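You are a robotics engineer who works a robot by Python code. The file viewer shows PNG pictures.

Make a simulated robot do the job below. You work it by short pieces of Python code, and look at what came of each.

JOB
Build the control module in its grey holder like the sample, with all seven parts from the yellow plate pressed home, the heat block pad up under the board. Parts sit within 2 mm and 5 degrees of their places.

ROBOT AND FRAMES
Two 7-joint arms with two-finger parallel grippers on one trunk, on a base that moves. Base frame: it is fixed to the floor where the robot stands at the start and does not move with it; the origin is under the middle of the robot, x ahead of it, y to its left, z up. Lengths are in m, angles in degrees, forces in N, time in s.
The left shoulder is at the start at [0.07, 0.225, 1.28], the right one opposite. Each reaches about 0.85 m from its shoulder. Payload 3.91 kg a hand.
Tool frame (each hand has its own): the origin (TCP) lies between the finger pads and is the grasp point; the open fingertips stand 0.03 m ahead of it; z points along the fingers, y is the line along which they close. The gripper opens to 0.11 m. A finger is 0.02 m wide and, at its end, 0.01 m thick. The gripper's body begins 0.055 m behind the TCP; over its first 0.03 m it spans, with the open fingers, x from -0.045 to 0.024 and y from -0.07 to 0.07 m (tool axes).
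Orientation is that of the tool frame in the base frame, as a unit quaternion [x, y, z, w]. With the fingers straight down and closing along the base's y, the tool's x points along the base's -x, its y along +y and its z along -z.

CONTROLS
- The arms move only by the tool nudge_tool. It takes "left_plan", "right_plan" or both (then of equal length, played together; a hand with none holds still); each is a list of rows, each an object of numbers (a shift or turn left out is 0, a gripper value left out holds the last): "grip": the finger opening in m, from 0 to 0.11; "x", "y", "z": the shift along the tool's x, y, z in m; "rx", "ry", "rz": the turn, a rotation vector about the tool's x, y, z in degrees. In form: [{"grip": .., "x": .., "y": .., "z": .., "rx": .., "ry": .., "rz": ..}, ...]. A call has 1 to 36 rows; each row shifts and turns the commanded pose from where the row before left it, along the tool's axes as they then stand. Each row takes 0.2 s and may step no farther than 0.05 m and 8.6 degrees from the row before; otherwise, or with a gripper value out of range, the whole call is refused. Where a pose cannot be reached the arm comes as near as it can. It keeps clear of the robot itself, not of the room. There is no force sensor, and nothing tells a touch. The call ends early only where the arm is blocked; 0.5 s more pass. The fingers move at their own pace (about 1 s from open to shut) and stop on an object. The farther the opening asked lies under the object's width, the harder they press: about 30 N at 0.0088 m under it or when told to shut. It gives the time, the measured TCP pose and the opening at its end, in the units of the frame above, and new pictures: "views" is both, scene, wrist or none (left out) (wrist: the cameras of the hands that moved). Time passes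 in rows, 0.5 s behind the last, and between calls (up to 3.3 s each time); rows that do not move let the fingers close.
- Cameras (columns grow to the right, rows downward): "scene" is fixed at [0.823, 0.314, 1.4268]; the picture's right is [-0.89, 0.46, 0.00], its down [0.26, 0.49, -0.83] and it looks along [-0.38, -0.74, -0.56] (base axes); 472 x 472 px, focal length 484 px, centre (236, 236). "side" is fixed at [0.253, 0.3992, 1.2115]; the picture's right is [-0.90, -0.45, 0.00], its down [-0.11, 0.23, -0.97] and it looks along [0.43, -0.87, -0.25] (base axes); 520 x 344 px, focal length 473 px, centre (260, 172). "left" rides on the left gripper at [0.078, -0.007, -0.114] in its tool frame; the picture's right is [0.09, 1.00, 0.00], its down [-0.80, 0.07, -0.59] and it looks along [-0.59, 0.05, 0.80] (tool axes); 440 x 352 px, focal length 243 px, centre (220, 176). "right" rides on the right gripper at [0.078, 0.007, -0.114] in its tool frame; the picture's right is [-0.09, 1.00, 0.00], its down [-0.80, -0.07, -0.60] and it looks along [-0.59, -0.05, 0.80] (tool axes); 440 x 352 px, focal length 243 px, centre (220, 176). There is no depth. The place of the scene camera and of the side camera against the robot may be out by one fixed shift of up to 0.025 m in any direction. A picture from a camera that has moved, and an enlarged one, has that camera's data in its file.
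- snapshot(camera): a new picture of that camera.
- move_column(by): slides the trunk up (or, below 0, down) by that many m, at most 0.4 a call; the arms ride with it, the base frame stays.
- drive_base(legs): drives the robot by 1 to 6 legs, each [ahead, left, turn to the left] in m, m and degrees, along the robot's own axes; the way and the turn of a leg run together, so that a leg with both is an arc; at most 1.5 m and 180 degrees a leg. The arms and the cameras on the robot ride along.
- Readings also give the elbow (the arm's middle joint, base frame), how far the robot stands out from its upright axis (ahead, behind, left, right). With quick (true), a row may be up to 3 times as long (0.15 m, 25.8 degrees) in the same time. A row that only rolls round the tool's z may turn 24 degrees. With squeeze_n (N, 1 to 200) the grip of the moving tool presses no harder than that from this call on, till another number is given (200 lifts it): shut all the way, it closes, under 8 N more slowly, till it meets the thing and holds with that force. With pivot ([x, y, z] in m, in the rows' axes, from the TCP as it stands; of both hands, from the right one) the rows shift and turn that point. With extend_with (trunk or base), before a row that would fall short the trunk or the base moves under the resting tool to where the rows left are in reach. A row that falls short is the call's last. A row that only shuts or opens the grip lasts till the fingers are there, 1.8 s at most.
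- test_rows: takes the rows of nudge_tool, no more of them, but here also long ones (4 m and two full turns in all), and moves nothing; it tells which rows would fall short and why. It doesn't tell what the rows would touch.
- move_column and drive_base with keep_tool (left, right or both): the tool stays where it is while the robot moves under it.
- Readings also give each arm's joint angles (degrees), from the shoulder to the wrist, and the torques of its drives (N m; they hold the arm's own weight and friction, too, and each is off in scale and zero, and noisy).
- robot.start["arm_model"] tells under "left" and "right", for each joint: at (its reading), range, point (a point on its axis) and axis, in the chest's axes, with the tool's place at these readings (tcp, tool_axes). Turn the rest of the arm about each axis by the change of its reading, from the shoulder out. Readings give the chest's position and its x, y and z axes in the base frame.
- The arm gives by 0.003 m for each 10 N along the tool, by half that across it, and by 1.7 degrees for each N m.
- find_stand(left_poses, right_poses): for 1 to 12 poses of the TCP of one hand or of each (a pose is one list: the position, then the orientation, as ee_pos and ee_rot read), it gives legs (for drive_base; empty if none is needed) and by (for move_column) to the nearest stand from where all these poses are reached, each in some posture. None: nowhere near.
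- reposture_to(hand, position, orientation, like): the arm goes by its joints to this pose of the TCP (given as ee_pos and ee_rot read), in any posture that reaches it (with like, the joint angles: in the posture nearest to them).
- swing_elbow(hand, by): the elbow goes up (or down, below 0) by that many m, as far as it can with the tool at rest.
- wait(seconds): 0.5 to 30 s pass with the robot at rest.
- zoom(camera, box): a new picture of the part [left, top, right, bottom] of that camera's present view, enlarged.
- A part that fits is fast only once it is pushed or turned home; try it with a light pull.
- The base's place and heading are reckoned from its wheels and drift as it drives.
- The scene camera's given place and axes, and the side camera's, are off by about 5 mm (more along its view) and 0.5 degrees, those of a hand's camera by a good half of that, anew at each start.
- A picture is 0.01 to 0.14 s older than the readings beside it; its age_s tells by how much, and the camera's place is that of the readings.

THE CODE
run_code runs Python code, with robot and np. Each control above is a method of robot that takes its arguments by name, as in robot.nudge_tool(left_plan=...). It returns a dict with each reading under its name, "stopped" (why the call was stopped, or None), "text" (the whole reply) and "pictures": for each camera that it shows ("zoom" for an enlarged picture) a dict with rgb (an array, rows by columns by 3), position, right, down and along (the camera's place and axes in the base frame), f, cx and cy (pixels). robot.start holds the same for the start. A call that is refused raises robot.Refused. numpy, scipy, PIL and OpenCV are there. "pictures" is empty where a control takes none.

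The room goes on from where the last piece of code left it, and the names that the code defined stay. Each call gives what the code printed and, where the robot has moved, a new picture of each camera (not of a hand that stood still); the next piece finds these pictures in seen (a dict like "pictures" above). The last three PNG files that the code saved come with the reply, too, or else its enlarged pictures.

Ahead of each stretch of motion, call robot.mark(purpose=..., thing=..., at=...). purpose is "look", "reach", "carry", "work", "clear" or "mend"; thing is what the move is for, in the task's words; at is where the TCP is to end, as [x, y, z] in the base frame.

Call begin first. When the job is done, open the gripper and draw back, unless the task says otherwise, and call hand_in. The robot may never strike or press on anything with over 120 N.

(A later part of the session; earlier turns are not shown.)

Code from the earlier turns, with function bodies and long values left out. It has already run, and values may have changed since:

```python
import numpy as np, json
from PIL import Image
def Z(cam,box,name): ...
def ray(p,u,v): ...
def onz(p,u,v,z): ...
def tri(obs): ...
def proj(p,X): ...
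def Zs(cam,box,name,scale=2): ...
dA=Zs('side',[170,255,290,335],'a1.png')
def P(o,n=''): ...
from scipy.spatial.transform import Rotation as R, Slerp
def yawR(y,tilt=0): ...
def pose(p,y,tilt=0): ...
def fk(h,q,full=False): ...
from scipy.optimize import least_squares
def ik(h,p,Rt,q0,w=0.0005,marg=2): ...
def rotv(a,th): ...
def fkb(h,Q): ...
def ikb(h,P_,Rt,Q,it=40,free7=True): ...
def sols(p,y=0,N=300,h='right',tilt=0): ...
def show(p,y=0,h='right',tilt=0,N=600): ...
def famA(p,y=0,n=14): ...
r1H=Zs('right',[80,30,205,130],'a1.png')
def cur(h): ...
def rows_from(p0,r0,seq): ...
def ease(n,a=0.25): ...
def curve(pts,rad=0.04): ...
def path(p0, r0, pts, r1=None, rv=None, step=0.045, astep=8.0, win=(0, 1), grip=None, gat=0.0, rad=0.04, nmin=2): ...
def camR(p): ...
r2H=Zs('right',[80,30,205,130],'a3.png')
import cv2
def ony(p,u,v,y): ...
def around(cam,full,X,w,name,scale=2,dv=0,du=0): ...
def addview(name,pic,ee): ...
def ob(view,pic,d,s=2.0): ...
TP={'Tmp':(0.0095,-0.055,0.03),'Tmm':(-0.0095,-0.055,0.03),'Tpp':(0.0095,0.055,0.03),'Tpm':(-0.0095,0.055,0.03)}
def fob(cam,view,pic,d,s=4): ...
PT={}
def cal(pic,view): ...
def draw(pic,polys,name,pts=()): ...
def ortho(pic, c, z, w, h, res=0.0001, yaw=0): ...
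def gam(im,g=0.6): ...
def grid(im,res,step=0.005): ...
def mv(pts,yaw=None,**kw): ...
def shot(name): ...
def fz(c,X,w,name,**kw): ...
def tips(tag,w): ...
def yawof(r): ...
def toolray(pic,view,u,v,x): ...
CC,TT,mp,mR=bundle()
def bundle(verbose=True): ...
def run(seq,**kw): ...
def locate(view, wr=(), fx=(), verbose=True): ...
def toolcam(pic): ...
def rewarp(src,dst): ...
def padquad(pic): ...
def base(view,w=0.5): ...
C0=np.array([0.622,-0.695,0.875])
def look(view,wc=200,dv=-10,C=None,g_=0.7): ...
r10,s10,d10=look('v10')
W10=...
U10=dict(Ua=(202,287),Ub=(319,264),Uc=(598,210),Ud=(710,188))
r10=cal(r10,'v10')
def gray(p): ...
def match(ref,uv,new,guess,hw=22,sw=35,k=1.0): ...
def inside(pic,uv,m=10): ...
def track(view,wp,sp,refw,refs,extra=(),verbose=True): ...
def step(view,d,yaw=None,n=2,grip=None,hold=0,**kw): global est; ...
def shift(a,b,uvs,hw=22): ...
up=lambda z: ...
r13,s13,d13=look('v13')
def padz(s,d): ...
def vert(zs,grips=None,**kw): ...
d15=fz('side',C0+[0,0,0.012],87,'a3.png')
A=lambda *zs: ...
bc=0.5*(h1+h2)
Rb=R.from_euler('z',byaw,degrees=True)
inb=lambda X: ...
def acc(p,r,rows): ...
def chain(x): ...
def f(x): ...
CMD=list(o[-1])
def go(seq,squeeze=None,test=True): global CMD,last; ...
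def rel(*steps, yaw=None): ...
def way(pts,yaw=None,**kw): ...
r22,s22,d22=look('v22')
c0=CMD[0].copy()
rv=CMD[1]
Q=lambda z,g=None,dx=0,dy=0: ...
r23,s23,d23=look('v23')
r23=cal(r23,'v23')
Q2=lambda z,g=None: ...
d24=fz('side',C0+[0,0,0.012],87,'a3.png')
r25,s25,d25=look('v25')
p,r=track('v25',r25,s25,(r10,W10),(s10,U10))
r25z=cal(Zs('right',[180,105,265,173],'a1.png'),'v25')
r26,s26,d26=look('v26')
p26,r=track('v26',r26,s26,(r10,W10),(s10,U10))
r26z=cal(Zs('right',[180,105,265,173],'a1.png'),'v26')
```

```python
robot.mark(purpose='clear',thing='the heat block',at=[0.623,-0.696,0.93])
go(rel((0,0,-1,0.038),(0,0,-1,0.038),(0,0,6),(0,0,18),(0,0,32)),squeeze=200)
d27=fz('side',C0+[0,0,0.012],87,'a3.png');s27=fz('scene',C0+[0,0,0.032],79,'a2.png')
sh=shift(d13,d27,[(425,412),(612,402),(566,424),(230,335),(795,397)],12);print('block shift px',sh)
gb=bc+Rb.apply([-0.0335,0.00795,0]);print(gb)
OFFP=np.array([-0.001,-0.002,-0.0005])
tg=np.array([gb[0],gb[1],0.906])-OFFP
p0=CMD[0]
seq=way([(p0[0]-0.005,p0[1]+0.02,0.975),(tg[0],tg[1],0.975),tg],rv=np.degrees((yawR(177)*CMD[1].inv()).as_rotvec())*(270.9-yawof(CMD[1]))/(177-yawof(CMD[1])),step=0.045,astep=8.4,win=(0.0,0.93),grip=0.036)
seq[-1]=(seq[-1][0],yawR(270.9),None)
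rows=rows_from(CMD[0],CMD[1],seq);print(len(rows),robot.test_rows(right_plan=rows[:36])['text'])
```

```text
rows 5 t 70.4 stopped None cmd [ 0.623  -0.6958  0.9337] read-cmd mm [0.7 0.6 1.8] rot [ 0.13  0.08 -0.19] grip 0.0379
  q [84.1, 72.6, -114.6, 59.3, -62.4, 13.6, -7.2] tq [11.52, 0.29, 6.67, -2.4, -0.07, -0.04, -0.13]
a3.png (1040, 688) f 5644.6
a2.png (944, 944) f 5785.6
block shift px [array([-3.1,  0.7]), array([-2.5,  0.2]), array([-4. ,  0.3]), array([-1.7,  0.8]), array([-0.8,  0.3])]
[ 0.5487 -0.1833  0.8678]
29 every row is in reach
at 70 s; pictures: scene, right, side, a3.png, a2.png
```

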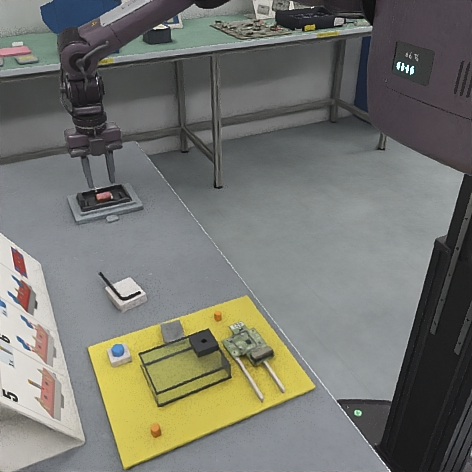

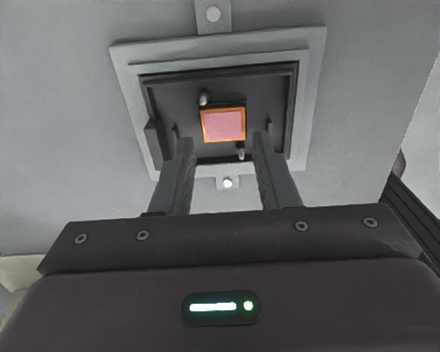

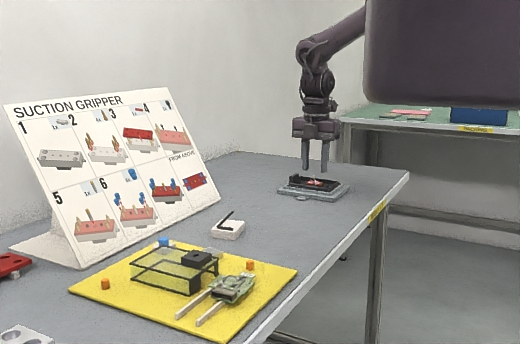

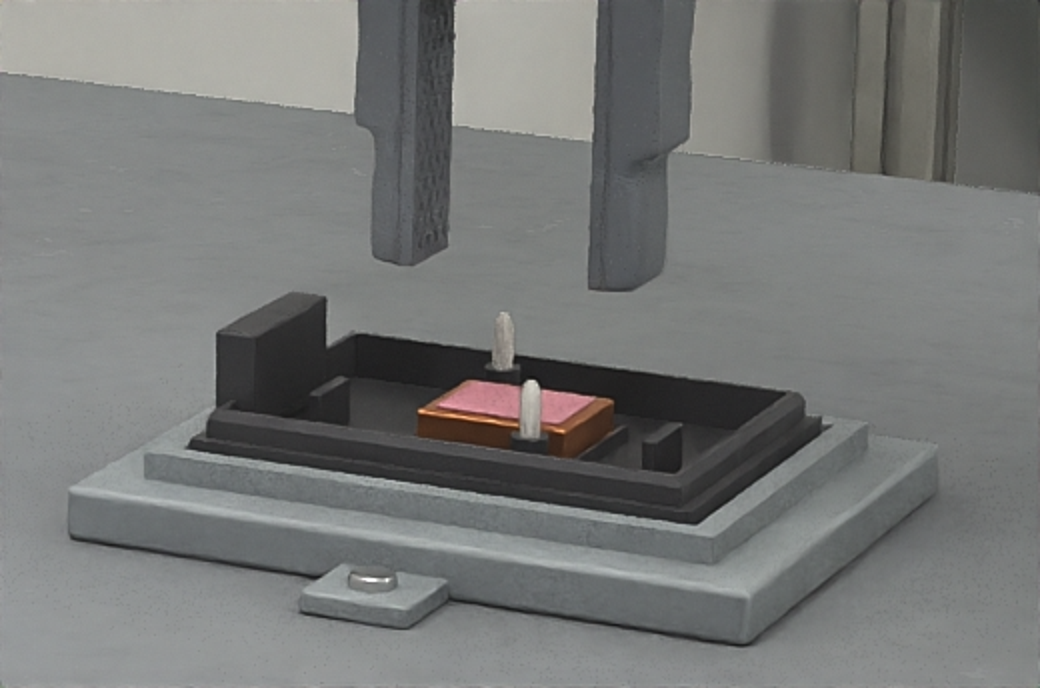

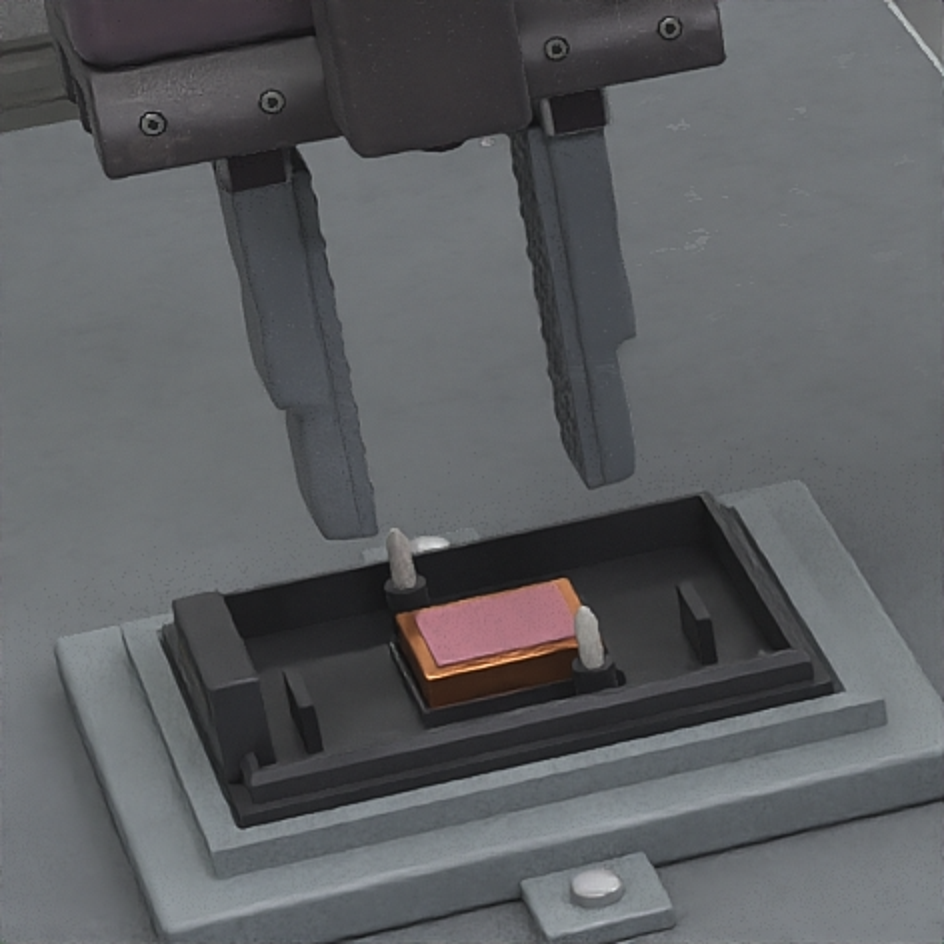

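```python
YAW=yawof(CMD[1])
def fly(pts,yaw1,step=0.045,astep=8.3,win=(0.0,0.9),grip=None,gat=0.0,rad=0.04,nmin=2):
    y0=YAW;tilt=(CMD[1]*yawR(y0).inv()).as_rotvec();C,L=curve([CMD[0]]+list(pts),rad)
    for n in range(nmin,80):
        s=ease(n,0.22);Pp=np.array([np.interp(s*L[-1],L,C[:,k]) for k in range(3)]).T
        u=np.clip((s-win[0])/(win[1]-win[0]),0,1)
        if np.diff(np.r_[0,s]).max()*L[-1]<=step and np.diff(np.r_[0,u]).max()*abs(yaw1-y0)<=astep: break
    return [(Pp[i],R.from_rotvec(tilt*(0 if i>0 or u[0]==0 else 0))*yawR(y0+(yaw1-y0)*u[i]),grip if (grip is not None and s[i]>=gat) else None) for i in range(n)]
def flyto(pts,yaw1,**kw):
    global YAW
    sq=kw.pop('squeeze',None);tail=kw.pop('tail',[])
    for a in (14,8.3):
        seq=fly(pts,yaw1,astep=a,**kw);seq+=[(seq[-1][0]+np.array(t[:3])*1e-3,seq[-1][1],t[3] if len(t)>3 else None) for t in tail]
        try: go(seq,squeeze=sq);break
        except robot.Refused as e: print('refused',e)
    YAW=yaw1
robot.mark(purpose='reach',thing='the board',at=[float(gb[0]),float(gb[1]),0.891])
flyto([(p0[0]-0.005,p0[1]+0.02,0.975),(tg[0],tg[1],0.975),tg],270.9,win=(0.03,0.9),grip=0.034)
w=shot('v28');print(TT['v28'][0])
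r28=cal(around('right',w,bc+[0,-0.01,0],180,'a1.png'),'v28')
s28=fz('scene',gb+[0,0.01,0.01],80,'a2.png');d28=fz('side',gb+[0,0.01,0.01],100,'a3.png')
```

```text
refused row 3 steps farther than a row can; nothing moved
rows 31 t 77.6 stopped None cmd [ 0.5497 -0.1813  0.9065] read-cmd mm [ 2.   0.1 -0.7] rot [-0.16 -0.   -0.33] grip 0.034
  q [86.9, 27.4, -122.2, 112.4, -59.4, -15.1, -98.9] tq [13.78, -0.81, 6.74, 1.61, 0.07, -0.14, -0.13]
[ 0.551  -0.1818  0.905 ]
a1.png (880, 704) f 1187.4
a2.png (944, 944) f 5713.4
a3.png (1040, 688) f 4911.2
at 78 s; pictures: scene, right, side, a1.png, a2.png, a3.png
```

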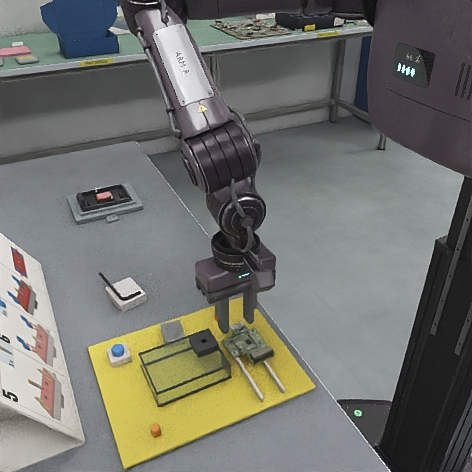

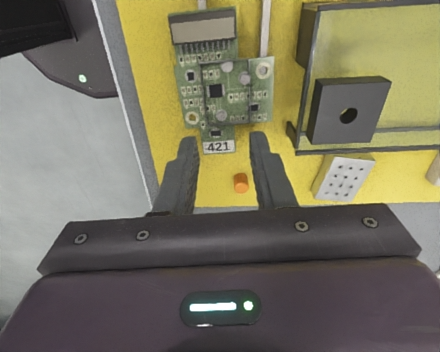

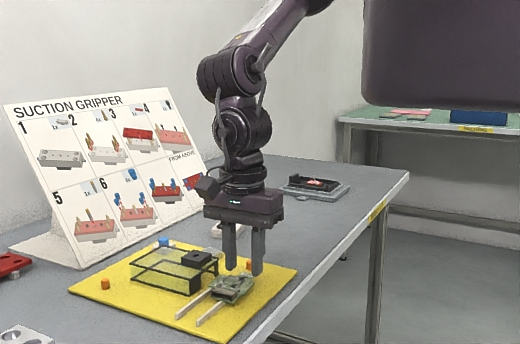

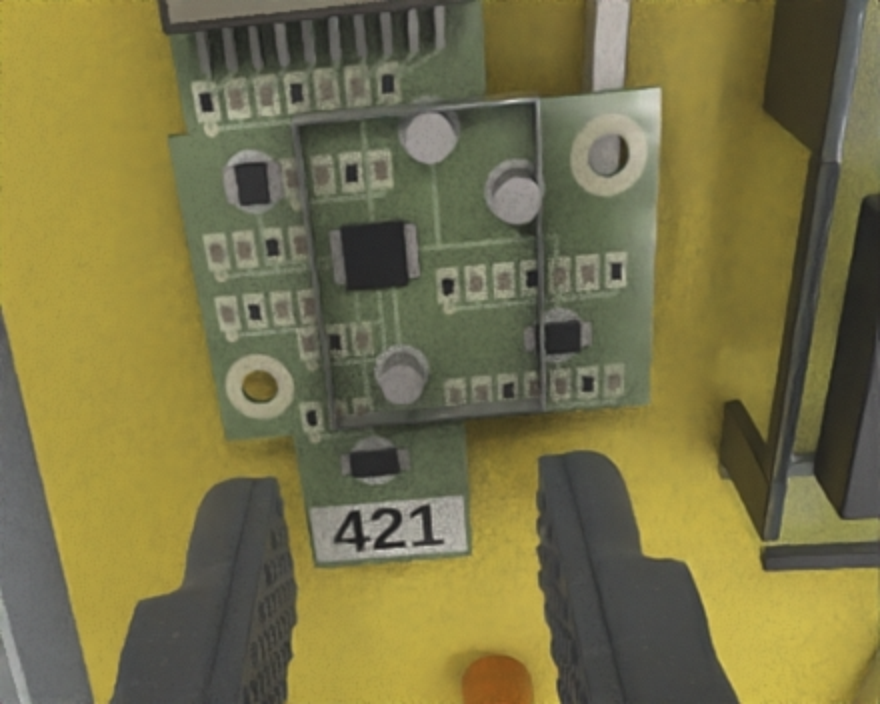

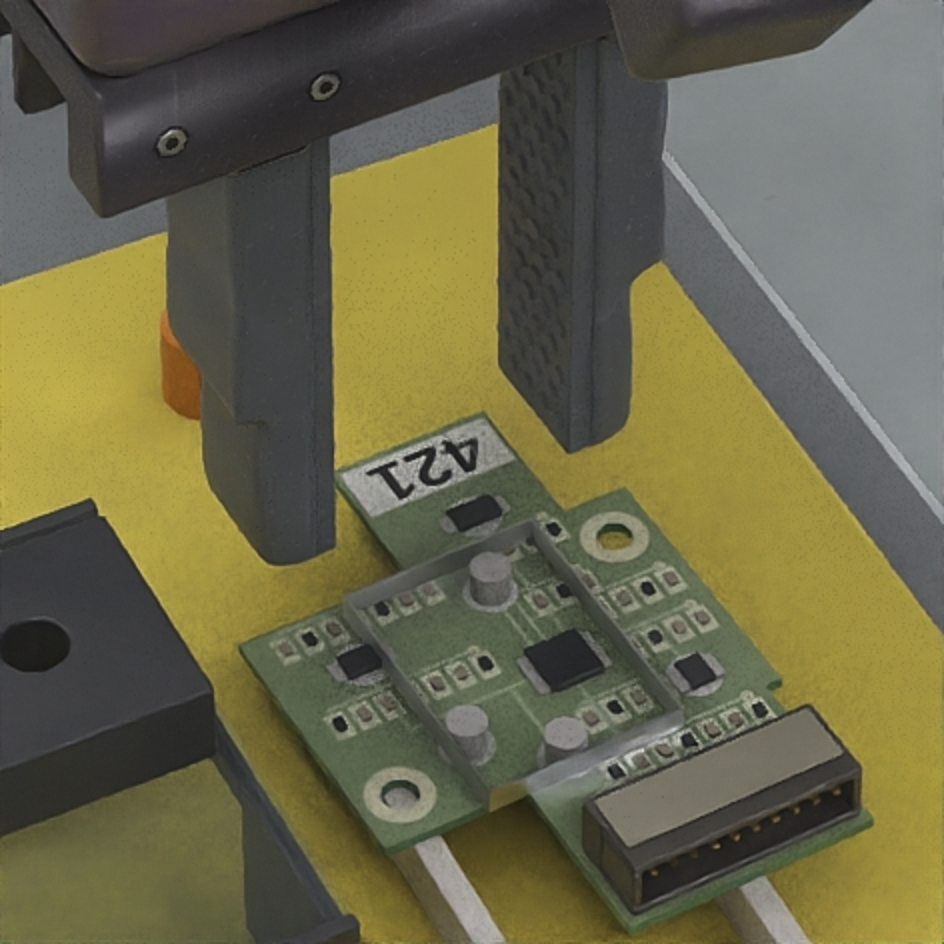

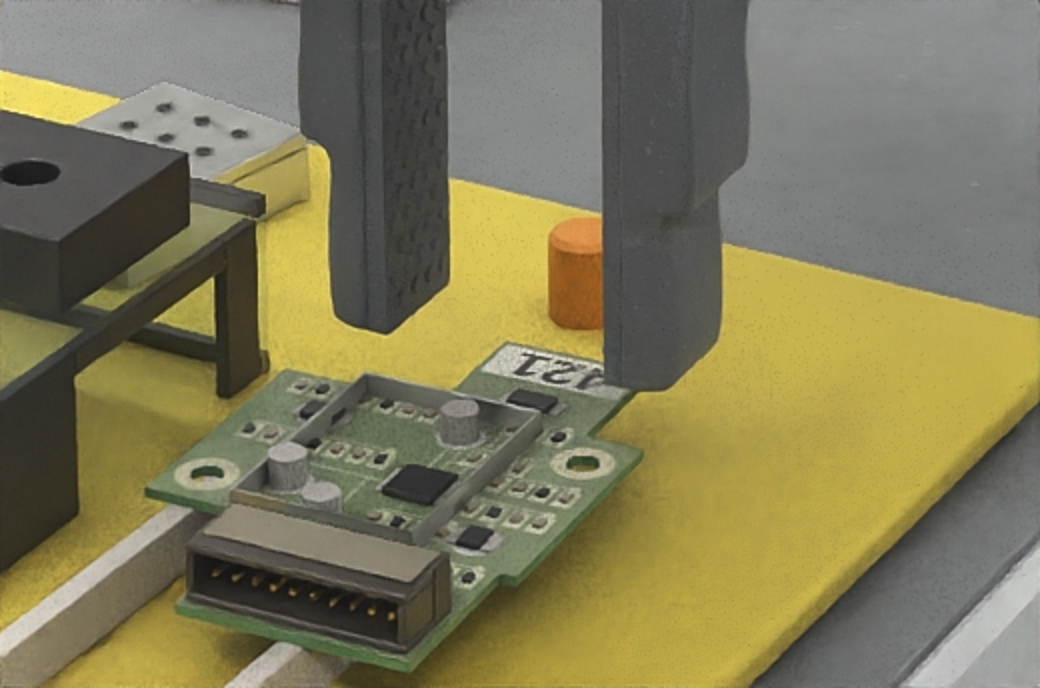

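```python
for n in 'abcd': u=TP['U'+n];TP['UV'+n]=(-u[0],u[1],u[2])
tips('28',0.034)
W28=dict(h1=(259,386),h2=(609,155),c1=(403,382),c2=(516,198),c3=(429,137),tabA=(314,565),tabB=(470,555),bA=(225,437),bB=(650,404),bC=(660,88))
p,r=locate('v28',[(r28,W28)],[(s28,dict(UVd=(171,141),UVc=(324,86),Tmp28=(569,454),Tmm28=(498,368),Tpp28=(335,549))),(d28,dict(Tpp28=(386,333),Tpm28=(449,285),Tmp28=(605,379)))])
print('to the grasp, mm',(np.array([gb[0],gb[1],0.8915])-p)*1000,'true-cmd',(p-CMD[0])*1000)
r28=cal(r28,'v28')
r28b=cal(Zs('right',[215,130,385,266],'a1.png'),'v28')
r28c=cal(Zs('right',[280,0,440,170],'a2.png'),'v28')
print(inb(onz(r28,314,565,0.8678)),inb(onz(r28,470,555,0.8678)),inb(onz(r28,296,433,0.8678)),inb(onz(r28,466,425,0.8678)))
for uv in [(292,119),(540,98),(547,410),(329,430)]: print('frame',inb(onz(r28,*uv,0.8708)))
```

```text
v28 TCP [ 0.5524 -0.1816  0.9053] yaw -89.46 z [ 0.0027 -0.0058 -1.    ] res [ 0.1  0.4  0.4 -0.2 -0.1  1.1  0.7  1.   0.6  0.8 -0.3  0.5  1.  -0.5 -0.   0.6  0.1  0.1  0.2 -0.6 -0.9 -0.1 -0.4 -0.4 -1.1  0.2 -0.7 -0.3  0.4 -0.9  1.
  0.3  0.6 -1.2 -1.   0.9  0.9  0.1  0.2 -1.4 -1.2  0.6] sd mm [0.11 0.19 0.27]
to the grasp, mm [ -3.6809  -1.7057 -13.7828] true-cmd [ 2.6809 -0.2943 -1.2172]
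a1.png (880, 704) f 1257.2
a2.png (880, 704) f 1005.8
[-41.1  19.7   0. ] [-41.6  -3.5   0. ] [-19.8  19.3   0. ] [-20.8  -4.1   0. ]
frame [20.7 13.9  3. ]
frame [ 20.3 -14.7   3. ]
frame [-18.2 -14.9   3. ]
frame [-18.3  14.5   3. ]
at 78 s; pictures: a1.png, a2.png
```

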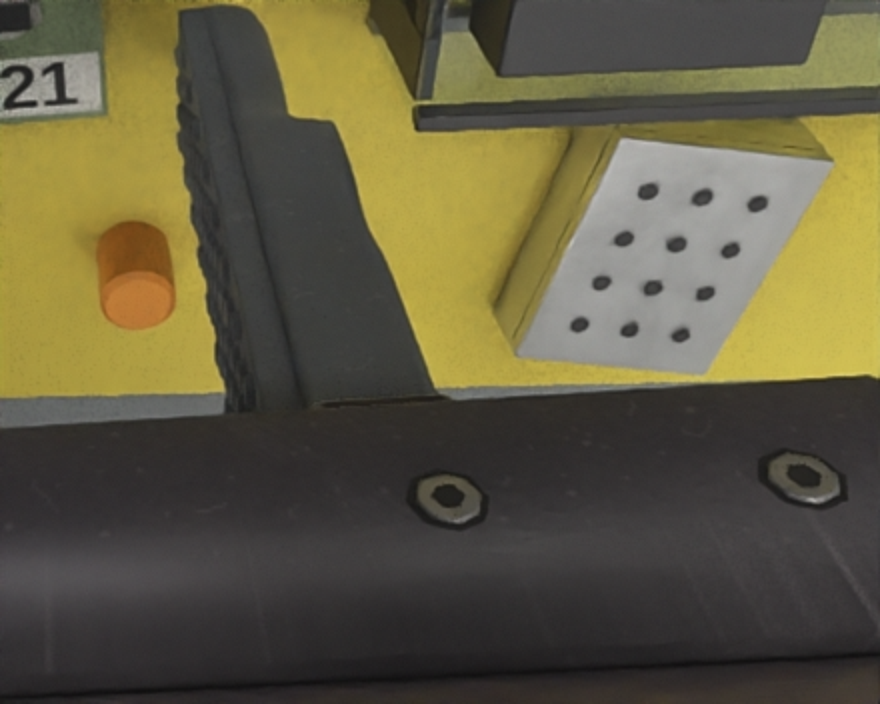

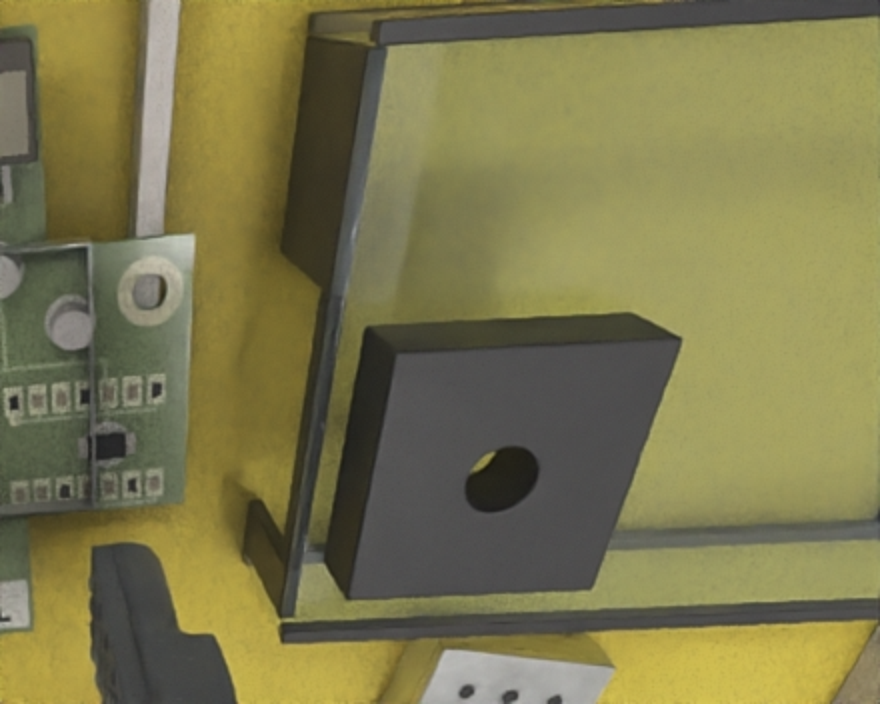

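```python
go(rel((-2.6,-1.2,-3.5),(-3.6,-1.7,-8),(-3.6,-1.7,-12),(-3.6,-1.7,-14),(-3.6,-1.7,-14,0.0),(-3.6,-1.7,-14),yaw=0.3));YAW+=0.3
w=shot('v29');r29=cal(Zs('right',[140,10,320,170],'a1.png'),'v29')
robot.mark(purpose='carry',thing='the board',at=[0.589,-0.686,0.899])
go(rel((0,0,3),(0,0,10),(0,0,20),(0,0,28)))
w=shot('v30');r30=cal(Zs('right',[140,10,320,170],'a1.png'),'v30')
s30=fz('scene',bc+[0,-0.01,0.04],85,'a2.png');d30=fz('side',bc+[0,0,0.035],100,'a3.png')
```

```text
rows 6 t 79.4 stopped None cmd [ 0.5461 -0.183   0.8925] read-cmd mm [ 0.9 -0.9  0.8] rot [-0.08 -0.08 -0.07] grip 0.023
  q [85.2, 27.6, -123.4, 111.6, -57.5, -16.8, -100.7] tq [14.04, -0.76, 6.63, 1.98, -0.03, -0.1, -0.14]
a1.png (880, 704) f 1068.6
rows 4 t 80.7 stopped None cmd [ 0.5461 -0.183   0.9205] read-cmd mm [ 0.9 -1.  -1. ] rot [ 0.   -0.16 -0.07] grip 0.023
  q [88.4, 28.9, -121.4, 115.2, -60.7, -14.9, -98.2] tq [14.59, -1.51, 6.99, 1.23, 0.0, 0.05, -0.22]
a1.png (880, 704) f 1068.6
a2.png (944, 944) f 5377.2
a3.png (1040, 688) f 4914.6
at 81 s; pictures: scene, right, side, a1.png, a2.png, a3.png
```

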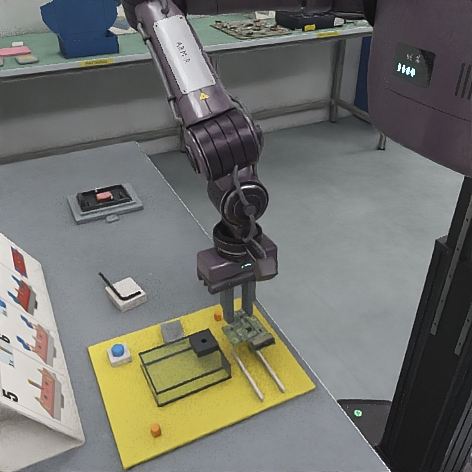

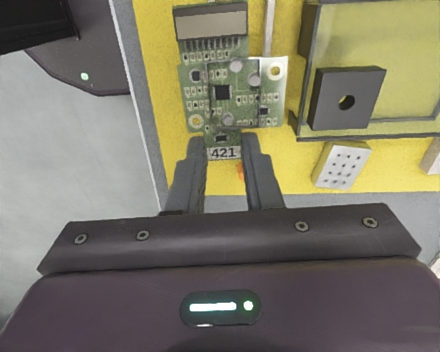

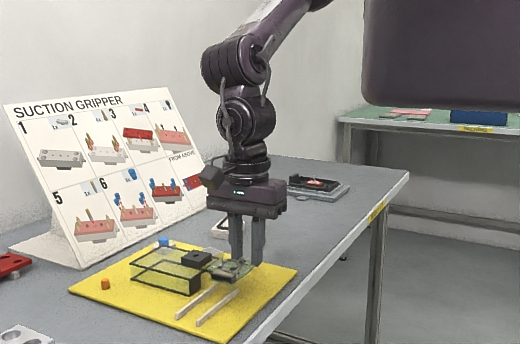

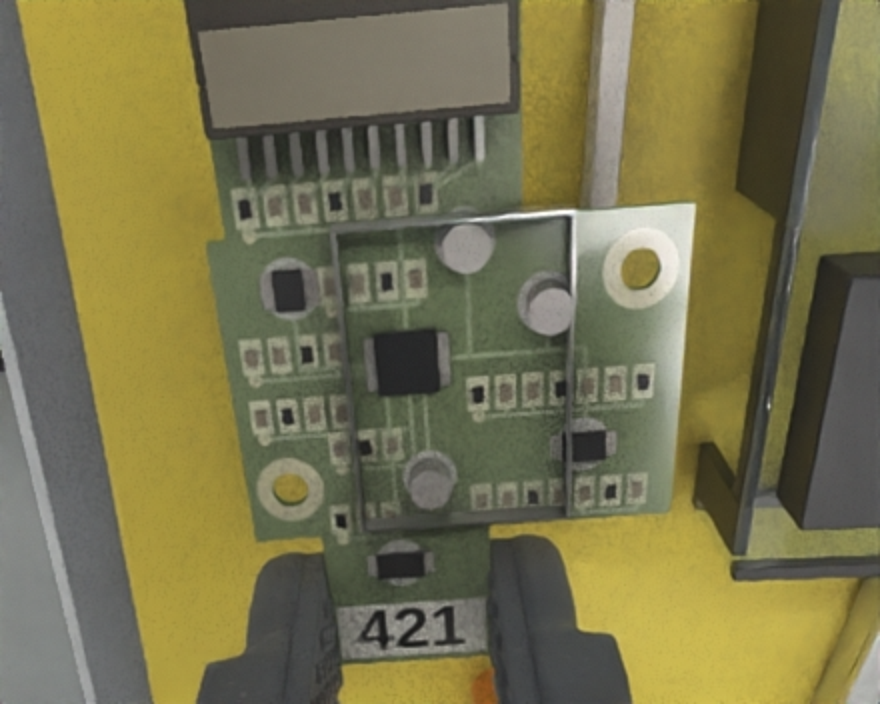

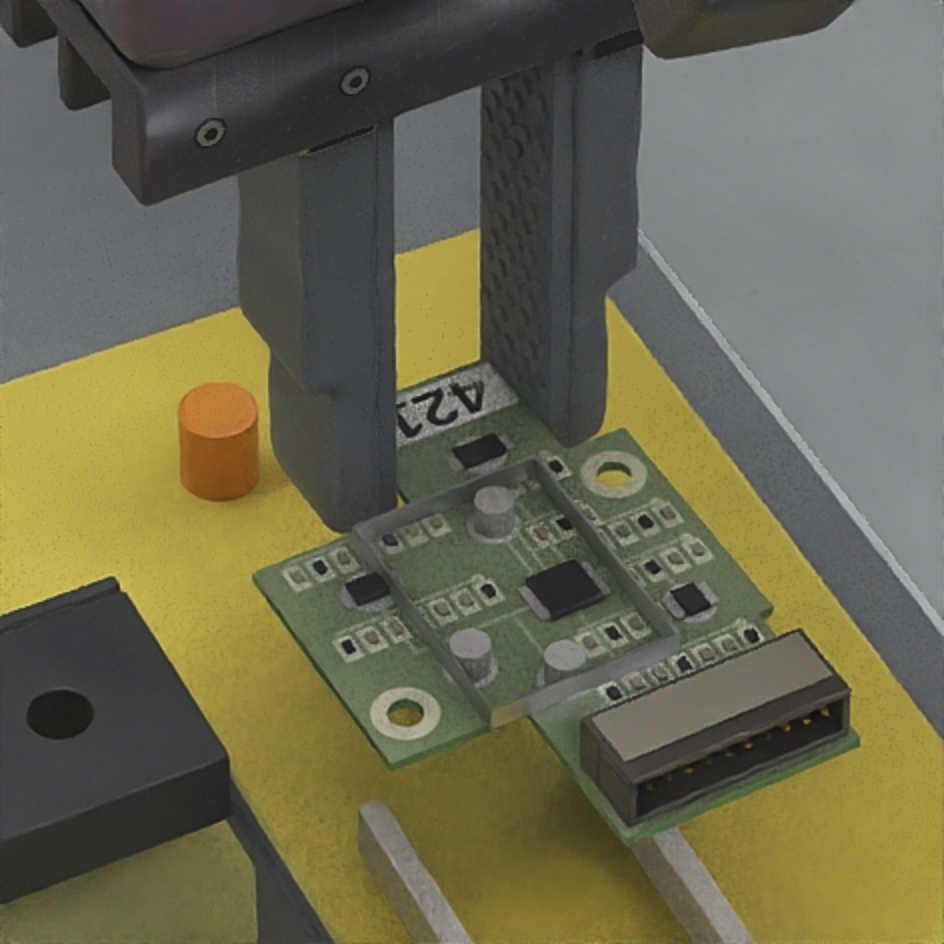

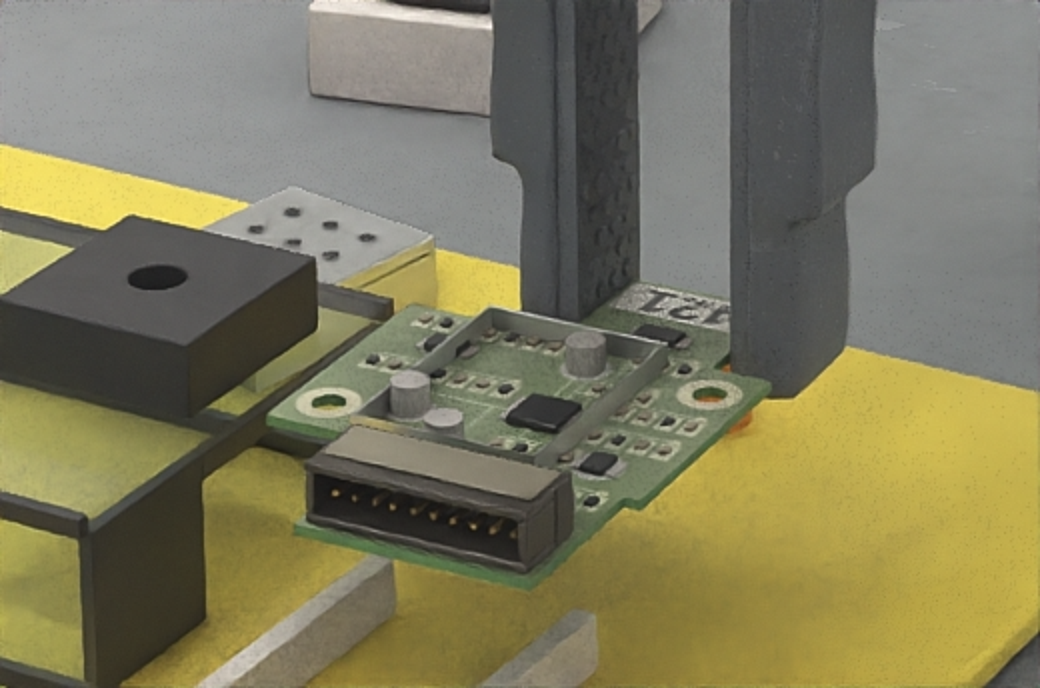

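```python
print('in-hand shift px',shift(r29,r30,[(291,489),(641,268),(408,362),(427,192),(412,627),(246,208)],20))
BM={n:Rb.inv().apply(PT[n]-bc) for n in ('h1','h2','c1','c2','c3','bA','bB','bC')}
def fitobj(model,obs,p0,r0,w=(0.01,0.05)):
    def f(x):
        r=R.from_rotvec(x[3:])*r0;res=[]
        for pic,d in obs:
            for n,uv in d.items(): res+=list((proj(pic,p0+x[:3]+r.apply(model[n]))-uv)/2)
        return np.r_[res,x[:3]/w[0],x[3:]/w[1]]
    s=least_squares(f,np.zeros(6),x_scale=0.001,loss='soft_l1',f_scale=2)
    print('res',np.round(s.fun,1))
    return p0+s.x[:3],R.from_rotvec(s.x[3:])*r0
tips('30',0.023)
p,r=locate('v30',[(r30,dict(cvC=(734,578)))],[(s30,dict(UVd=(210,132),UVc=(355,81),Tmp30=(565,448))),(d30,dict(Tpp30=(581,319),Tmp30=(731,386)))])
r30=cal(r30,'v30')
B30=dict(h1=(291,489),h2=(641,268),c1=(431,487),c2=(548,311),c3=(466,247),bA=(257,541),bB=(669,512),bC=(695,203))
pb,rb=fitobj(BM,[(r30,B30),(s30,dict(h1=(614,474),h2=(406,713),c1=(492,500),c2=(470,641),c3=(564,655),bA=(624,429),bB=(252,577),bC=(391,764))),(d30,dict(h1=(709,393),h2=(329,404),c1=(586,340),c2=(409,380),c3=(444,417),bA=(770,380),bB=(412,305),bC=(268,417)))],bc+[0,0,0.028],Rb)
Bt=(r.inv().apply(pb-p),r.inv()*rb);print('board in tool',Bt[0],Bt[1].as_matrix(),'world',pb,rb.as_euler('zyx',degrees=True))
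for n in ('h1','h2'): print(n,Bt[0]+Bt[1].apply(BM[n]))
P([(s30,218,408),(cal(r28b,'v28'),138,301)],'cap2');P([(cal(dA,'side'),690,54),(cal(r28b,'v28'),138,301),(s30,218,408)],'cap2')
s27=cal(s27,'scene');r22=cal(r22,'v22')
pF=P([(s27,399,529),(d27,503,312)],'postF');pN=P([(s27,584,606),(d27,530,380)],'postN');print(PT['postF'],PT['postN'],PT['seatF'],PT['seatN'])
```

```text
in-hand shift px [array([-0.4,  1.4]), array([0. , 0.3]), array([-8.6, -6.1]), array([-0.1, -0. ]), array([ 0., -0.]), array([-0.1,  0.1])]
v30 TCP [ 0.5479 -0.1829  0.9204] yaw -89.05 z [-0.0023 -0.0022 -1.    ] res [ 0.9  1.   0.1 -0.2  0.1 -1.4 -4.1  1.3  0.1 10.  -0.9 -0.4  0.6  0.8  1.  -1.5  1.  -0.1] sd mm [0.2  0.41 0.44]
res [ 1.1  0.5  0.8  0.6  1.3  1.7  2.2  1.4  1.7  2.5  0.7 -1.1  0.9 -0.3 -0.2  0.1  1.2 -0.5  0.8  0.4  1.6  0.2  0.9  1.7  0.8  0.1  1.9 -0.4  0.5 -0.9  1.5
  0.8  0.2 -0.2 -0.2 -0.7 -0.2 -0.3  1.1  0.8  0.5  0.3  0.1  0.8 -0.7  0.5 -0.5 -0.2 -0.   0.1 -0.1  0.   0.1 -0.2]
board in tool [0.0344 0.0084 0.0251] [[ 1.      0.0087 -0.0046]
 [ 0.0087 -1.      0.0022]
 [-0.0046 -0.0023 -1.    ]] world [ 0.5557 -0.1484  0.8952] [90.4489  0.2661  0.1366]
h1 [ 0.0219 -0.015   0.025 ]
h2 [0.0469 0.0318 0.0251]
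cap2 [ 0.564  -0.2234  0.8703] [0.1 0.1]
cap2 [ 0.564  -0.2233  0.8704] [0.1 0.2 0.1]
postF [ 0.6337 -0.717   0.8873] [0.1 0.1]
postN [ 0.6108 -0.6702  0.8869] [0.2 0.2]
[ 0.634  -0.719   0.8864] [ 0.6106 -0.6709  0.8869] [ 0.6339 -0.719   0.8743] [ 0.6107 -0.6715  0.8737]
at 81 s; pictures: none, as the robot has not moved
```

```python
tg=np.array([0.5886,-0.6852,0.9185])-np.array([0.0005,0.001,-0.0008])
p0=CMD[0]
def flyto(pts,yaw1,**kw):
    global YAW
    sq=kw.pop('squeeze',None);tail=kw.pop('tail',[])
    seq=fly(pts,yaw1,**kw);seq+=[(seq[-1][0]+np.array(t[:3])*1e-3,seq[-1][1],t[3] if len(t)>3 else None) for t in tail]
    go(seq,squeeze=sq);YAW=yaw1
flyto([(p0[0],p0[1],0.965),(tg[0],tg[1],0.965),tg],177.8,win=(0.08,0.85),step=0.042)
w=shot('v31');print(TT['v31'][0])
r31=cal(Zs('right',[140,10,320,170],'a1.png'),'v31')
r31w=cal(Zs('right',[70,0,370,240],'a0.png'),'v31');Image.fromarray(gam(r31w['rgb'],0.7)).save('a2.png')
s31=fz('scene',C0+[0,0,0.012],79,'a0.png');d31=fz('side',C0+[0,0,0.012],87,'a0.png')
Image.fromarray(gam(np.vstack([cv2.copyMakeBorder(s31['rgb'][200:800],0,0,0,96,cv2.BORDER_CONSTANT),d31['rgb'][100:600]]),0.7)).save('a3.png')
Image.fromarray(gam(r31w['rgb'],0.7)).save('a2.png');Image.fromarray(r31['rgb']).save('a1.png')
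```

```text
rows 18 t 85.2 stopped None cmd [ 0.5881 -0.6862  0.9193] read-cmd mm [-0.  -0.3  0.6] rot [-0.23 -0.22  0.14] grip 0.023
  q [91.7, 79.0, -125.5, 70.2, -57.4, 11.1, -93.5] tq [10.24, -1.55, 7.02, -1.45, -0.06, 0.0, -0.18]
[ 0.587  -0.6863  0.9195]
a1.png (880, 704) f 1068.6
a0.png (880, 704) f 712.4
a0.png (944, 944) f 5785.6
a0.png (1040, 688) f 5644.6
at 85 s; pictures: scene, right, side, a3.png, a2.png, a1.png
```

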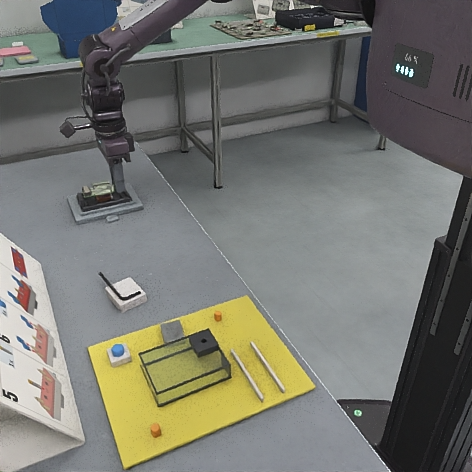

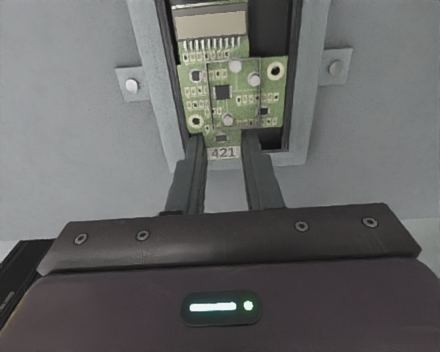

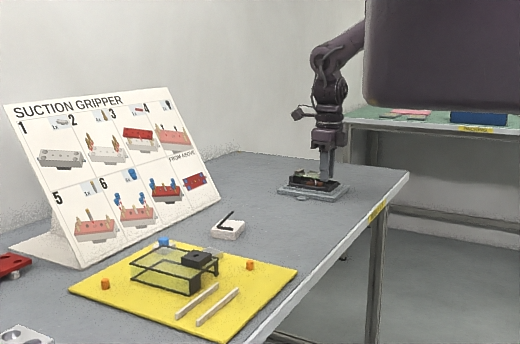

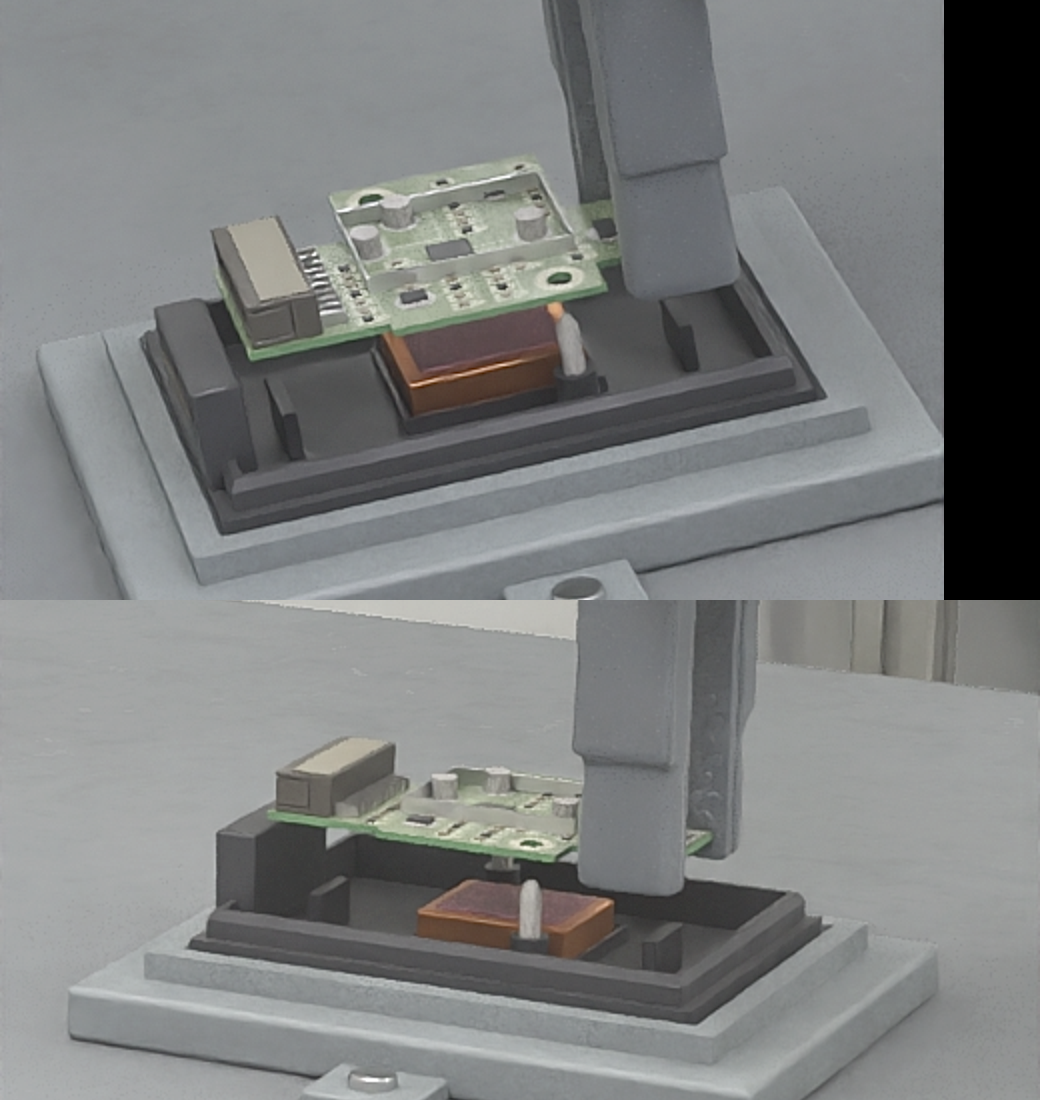

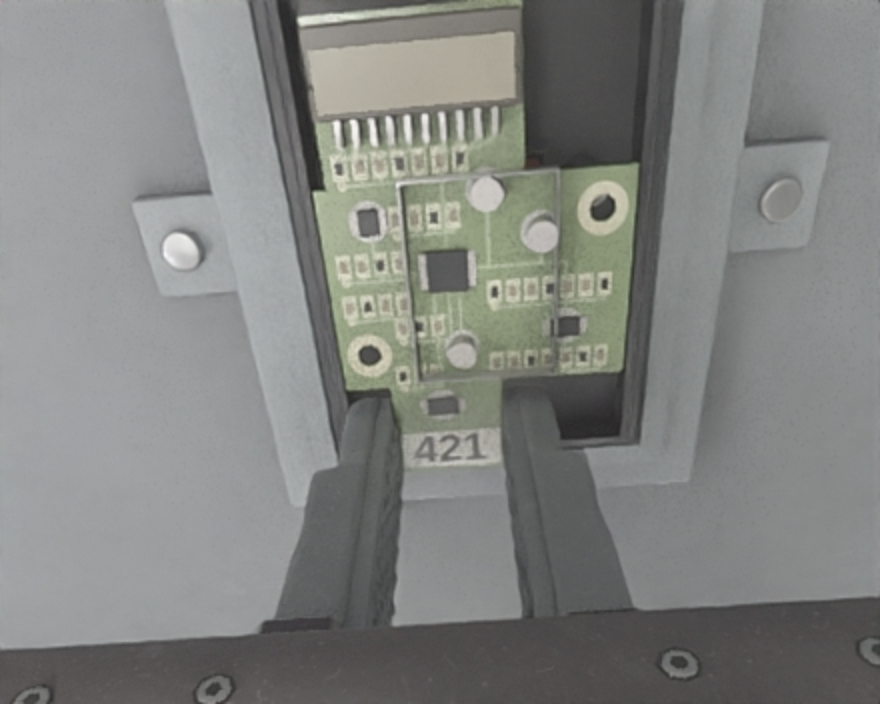

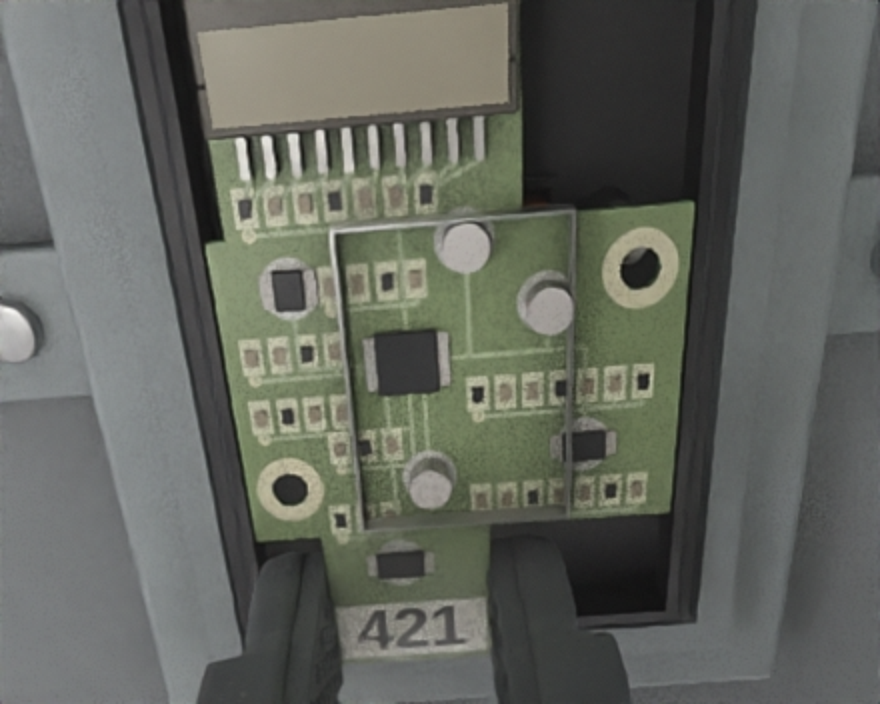

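```python
tc=toolcam(r31)
pbt,rbt=fitobj(BM,[(tc,dict(h1=(290,489),h2=(641,268),c1=(430,487),c2=(548,311),c3=(465,246),bA=(256,541),bB=(669,512),bC=(694,202)))],Bt[0],Bt[1],w=(0.001,0.006))
print(pbt,Bt[0],rbt.as_matrix())
for n in BM: TP['B'+n]=pbt+rbt.apply(BM[n])
PT['scrF']=P([(cal(r2H,'v2'),157,407),(cal(robot.start['pictures']['right'],'v2'),0,0)][:1]+[(cal(r1H,'v1'),159,403),(r31w,782,199)],'scrF') if False else onz(cal(r2H,'v2'),157,407,PT['scrN'][2])
print(PT['scrF'],PT['scrN'])
W31=dict(scrN=(181,250),scrF=(782,199),Imm=(640,444),Hmm=(691,481),Hmp=(292,506))
S31=dict(Bh1=(559,478),Bc1=(530,413),Bc2=(397,403),Bc3=(364,433),BbA=(606,487),BbB=(535,356),BbC=(330,391))
D31=dict(Bh1=(532,343),Bc1=(566,303),Bc2=(497,274),Bc3=(444,278),BbA=(556,356))
p,r=locate('v31',[(r31w,W31)],[(s31,S31),(d31,D31)])
POST={'N':np.array([0.6111,-0.6710,0.887]),'F':np.array([0.6342,-0.7188,0.887])}
def holes(p,r):
    for n,k in (('h1','N'),('h2','F')):
        X=p+r.apply(TP['B'+n]);print(n,X,'post - hole mm',np.round((POST[k]-X)*1000,2))
holes(p,r);print('true-cmd',(p-CMD[0])*1000)
r31=cal(r31,'v31');print('postF predicted at',proj(r31,POST['F']),proj(r31,POST['N']))
r31z=cal(Zs('right',[255,50,297,84],'a1.png'),'v31');draw(r31z,[],'a1.png',[POST['F']])
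```

```text
res [-0.1 -0.  -0.3 -0.5  0.2  1.2  0.9  0.3  0.6  1.7 -0.6 -1.5  0.1 -0.5 -0.7 -0.7  0.4 -0.4 -0.5 -0.2 -0.5  0. ]
[0.0348 0.008  0.0245] [0.0344 0.0084 0.0251] [[ 1.      0.009  -0.0017]
 [ 0.009  -1.      0.0008]
 [-0.0017 -0.0008 -1.    ]]
[ 0.6207 -0.7674  0.8559] [ 0.6268 -0.6237  0.8559]
v31 TCP [ 0.5878 -0.6849  0.9191] yaw 177.77 z [ 0.003  -0.0014 -1.    ] res [-0.3  0.5  1.1 -0.  -0.   0.2 -0.6 -0.1 -0.2  0.6  0.1 -0.1  0.1  0.2  0.2 -0.   0.9  0.1 -0.4 -0.7  0.1 -0.5 -0.2  1.4 -0.  -0.   0.2 -0.5  0.5 -0.5  0.8
 -0.1 -0.8 -0.2  0.5  0.9 -0.2 -0.1  0.   0.2] sd mm [0.2  0.32 0.24]
h1 [ 0.6108 -0.6704  0.8946] post - hole mm [ 0.27 -0.61 -7.65]
h2 [ 0.6339 -0.7182  0.8947] post - hole mm [ 0.28 -0.63 -7.72]
true-cmd [-0.2771  1.2985 -0.1993]
postF predicted at [634.1753 249.5151] [297.7787 464.896 ]
a1.png (880, 704) f 5028.8
at 85 s; pictures: a1.png
```

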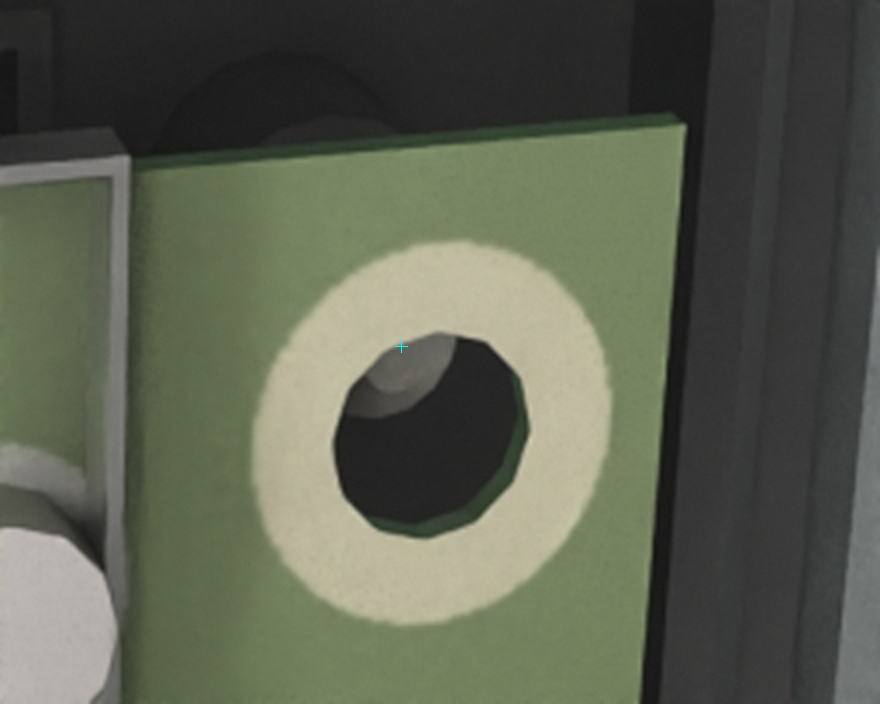

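```python
go(rel((0,-0.5,-3),(0,-0.5,-6),(0,-0.5,-8.5),(0,-0.5,-11)))
def lookB(view):
    w=shot(view)
    a=cal(Zs('right',[140,10,320,170],'a0.png'),view);aw=cal(Zs('right',[70,0,370,240],'a0.png'),view)
    b=fz('scene',C0+[0,0,0.012],79,'a0.png');c=fz('side',C0+[0,0,0.012],87,'a0.png')
    Image.fromarray(a['rgb']).save('a1.png');Image.fromarray(gam(b['rgb'],0.7)).save('a2.png');Image.fromarray(gam(c['rgb'],0.7)).save('a3.png')
    return a,aw,b,c
r32,r32w,s32,d32=lookB('v32')
print('in-hand shift px',shift(r31,r32,[(466,247),(548,311),(427,192),(412,627),(246,208),(690,207)],20))
p,r=track('v32',r32w,s32,(r31w,W31),None);holes(p,r)
```

```text
rows 4 t 86.3 stopped None cmd [ 0.5881 -0.6867  0.9083] read-cmd mm [-0.4  0.3 -1.6] rot [-0.23 -0.11  0.14] grip 0.023
  q [89.3, 77.5, -125.8, 68.8, -55.0, 12.2, -92.6] tq [11.49, -0.64, 7.21, -1.44, 0.4, -0.04, -0.13]
a0.png (880, 704) f 1068.6
a0.png (880, 704) f 712.4
a0.png (944, 944) f 5785.6
a0.png (1040, 688) f 5644.6
in-hand shift px [array([-0.1,  0. ]), array([0. , 0.1]), array([-0.1,  0. ]), array([-0.,  0.]), array([-0., -0.]), array([ 0.2, -0. ])]
['scrN', 'scrF', 'Imm', 'Hmm', 'Hmp'] []
v32 TCP [ 0.5881 -0.6852  0.908 ] yaw 177.76 z [ 0.0043  0.0017 -1.    ] res [ 0.2  0.3  1.4 -0.4 -0.2 -0.1 -1.  -0.1 -1.   0.2  1.1  1.   0.7  0.1 -0.2 -0.2] sd mm [0.39 0.35 0.62]
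h1 [ 0.6112 -0.6706  0.8836] post - hole mm [-0.08 -0.35  3.41]
h2 [ 0.6343 -0.7184  0.8835] post - hole mm [-0.07 -0.37  3.46]
at 86 s; pictures: scene, right, side, a1.png, a2.png, a3.png
```

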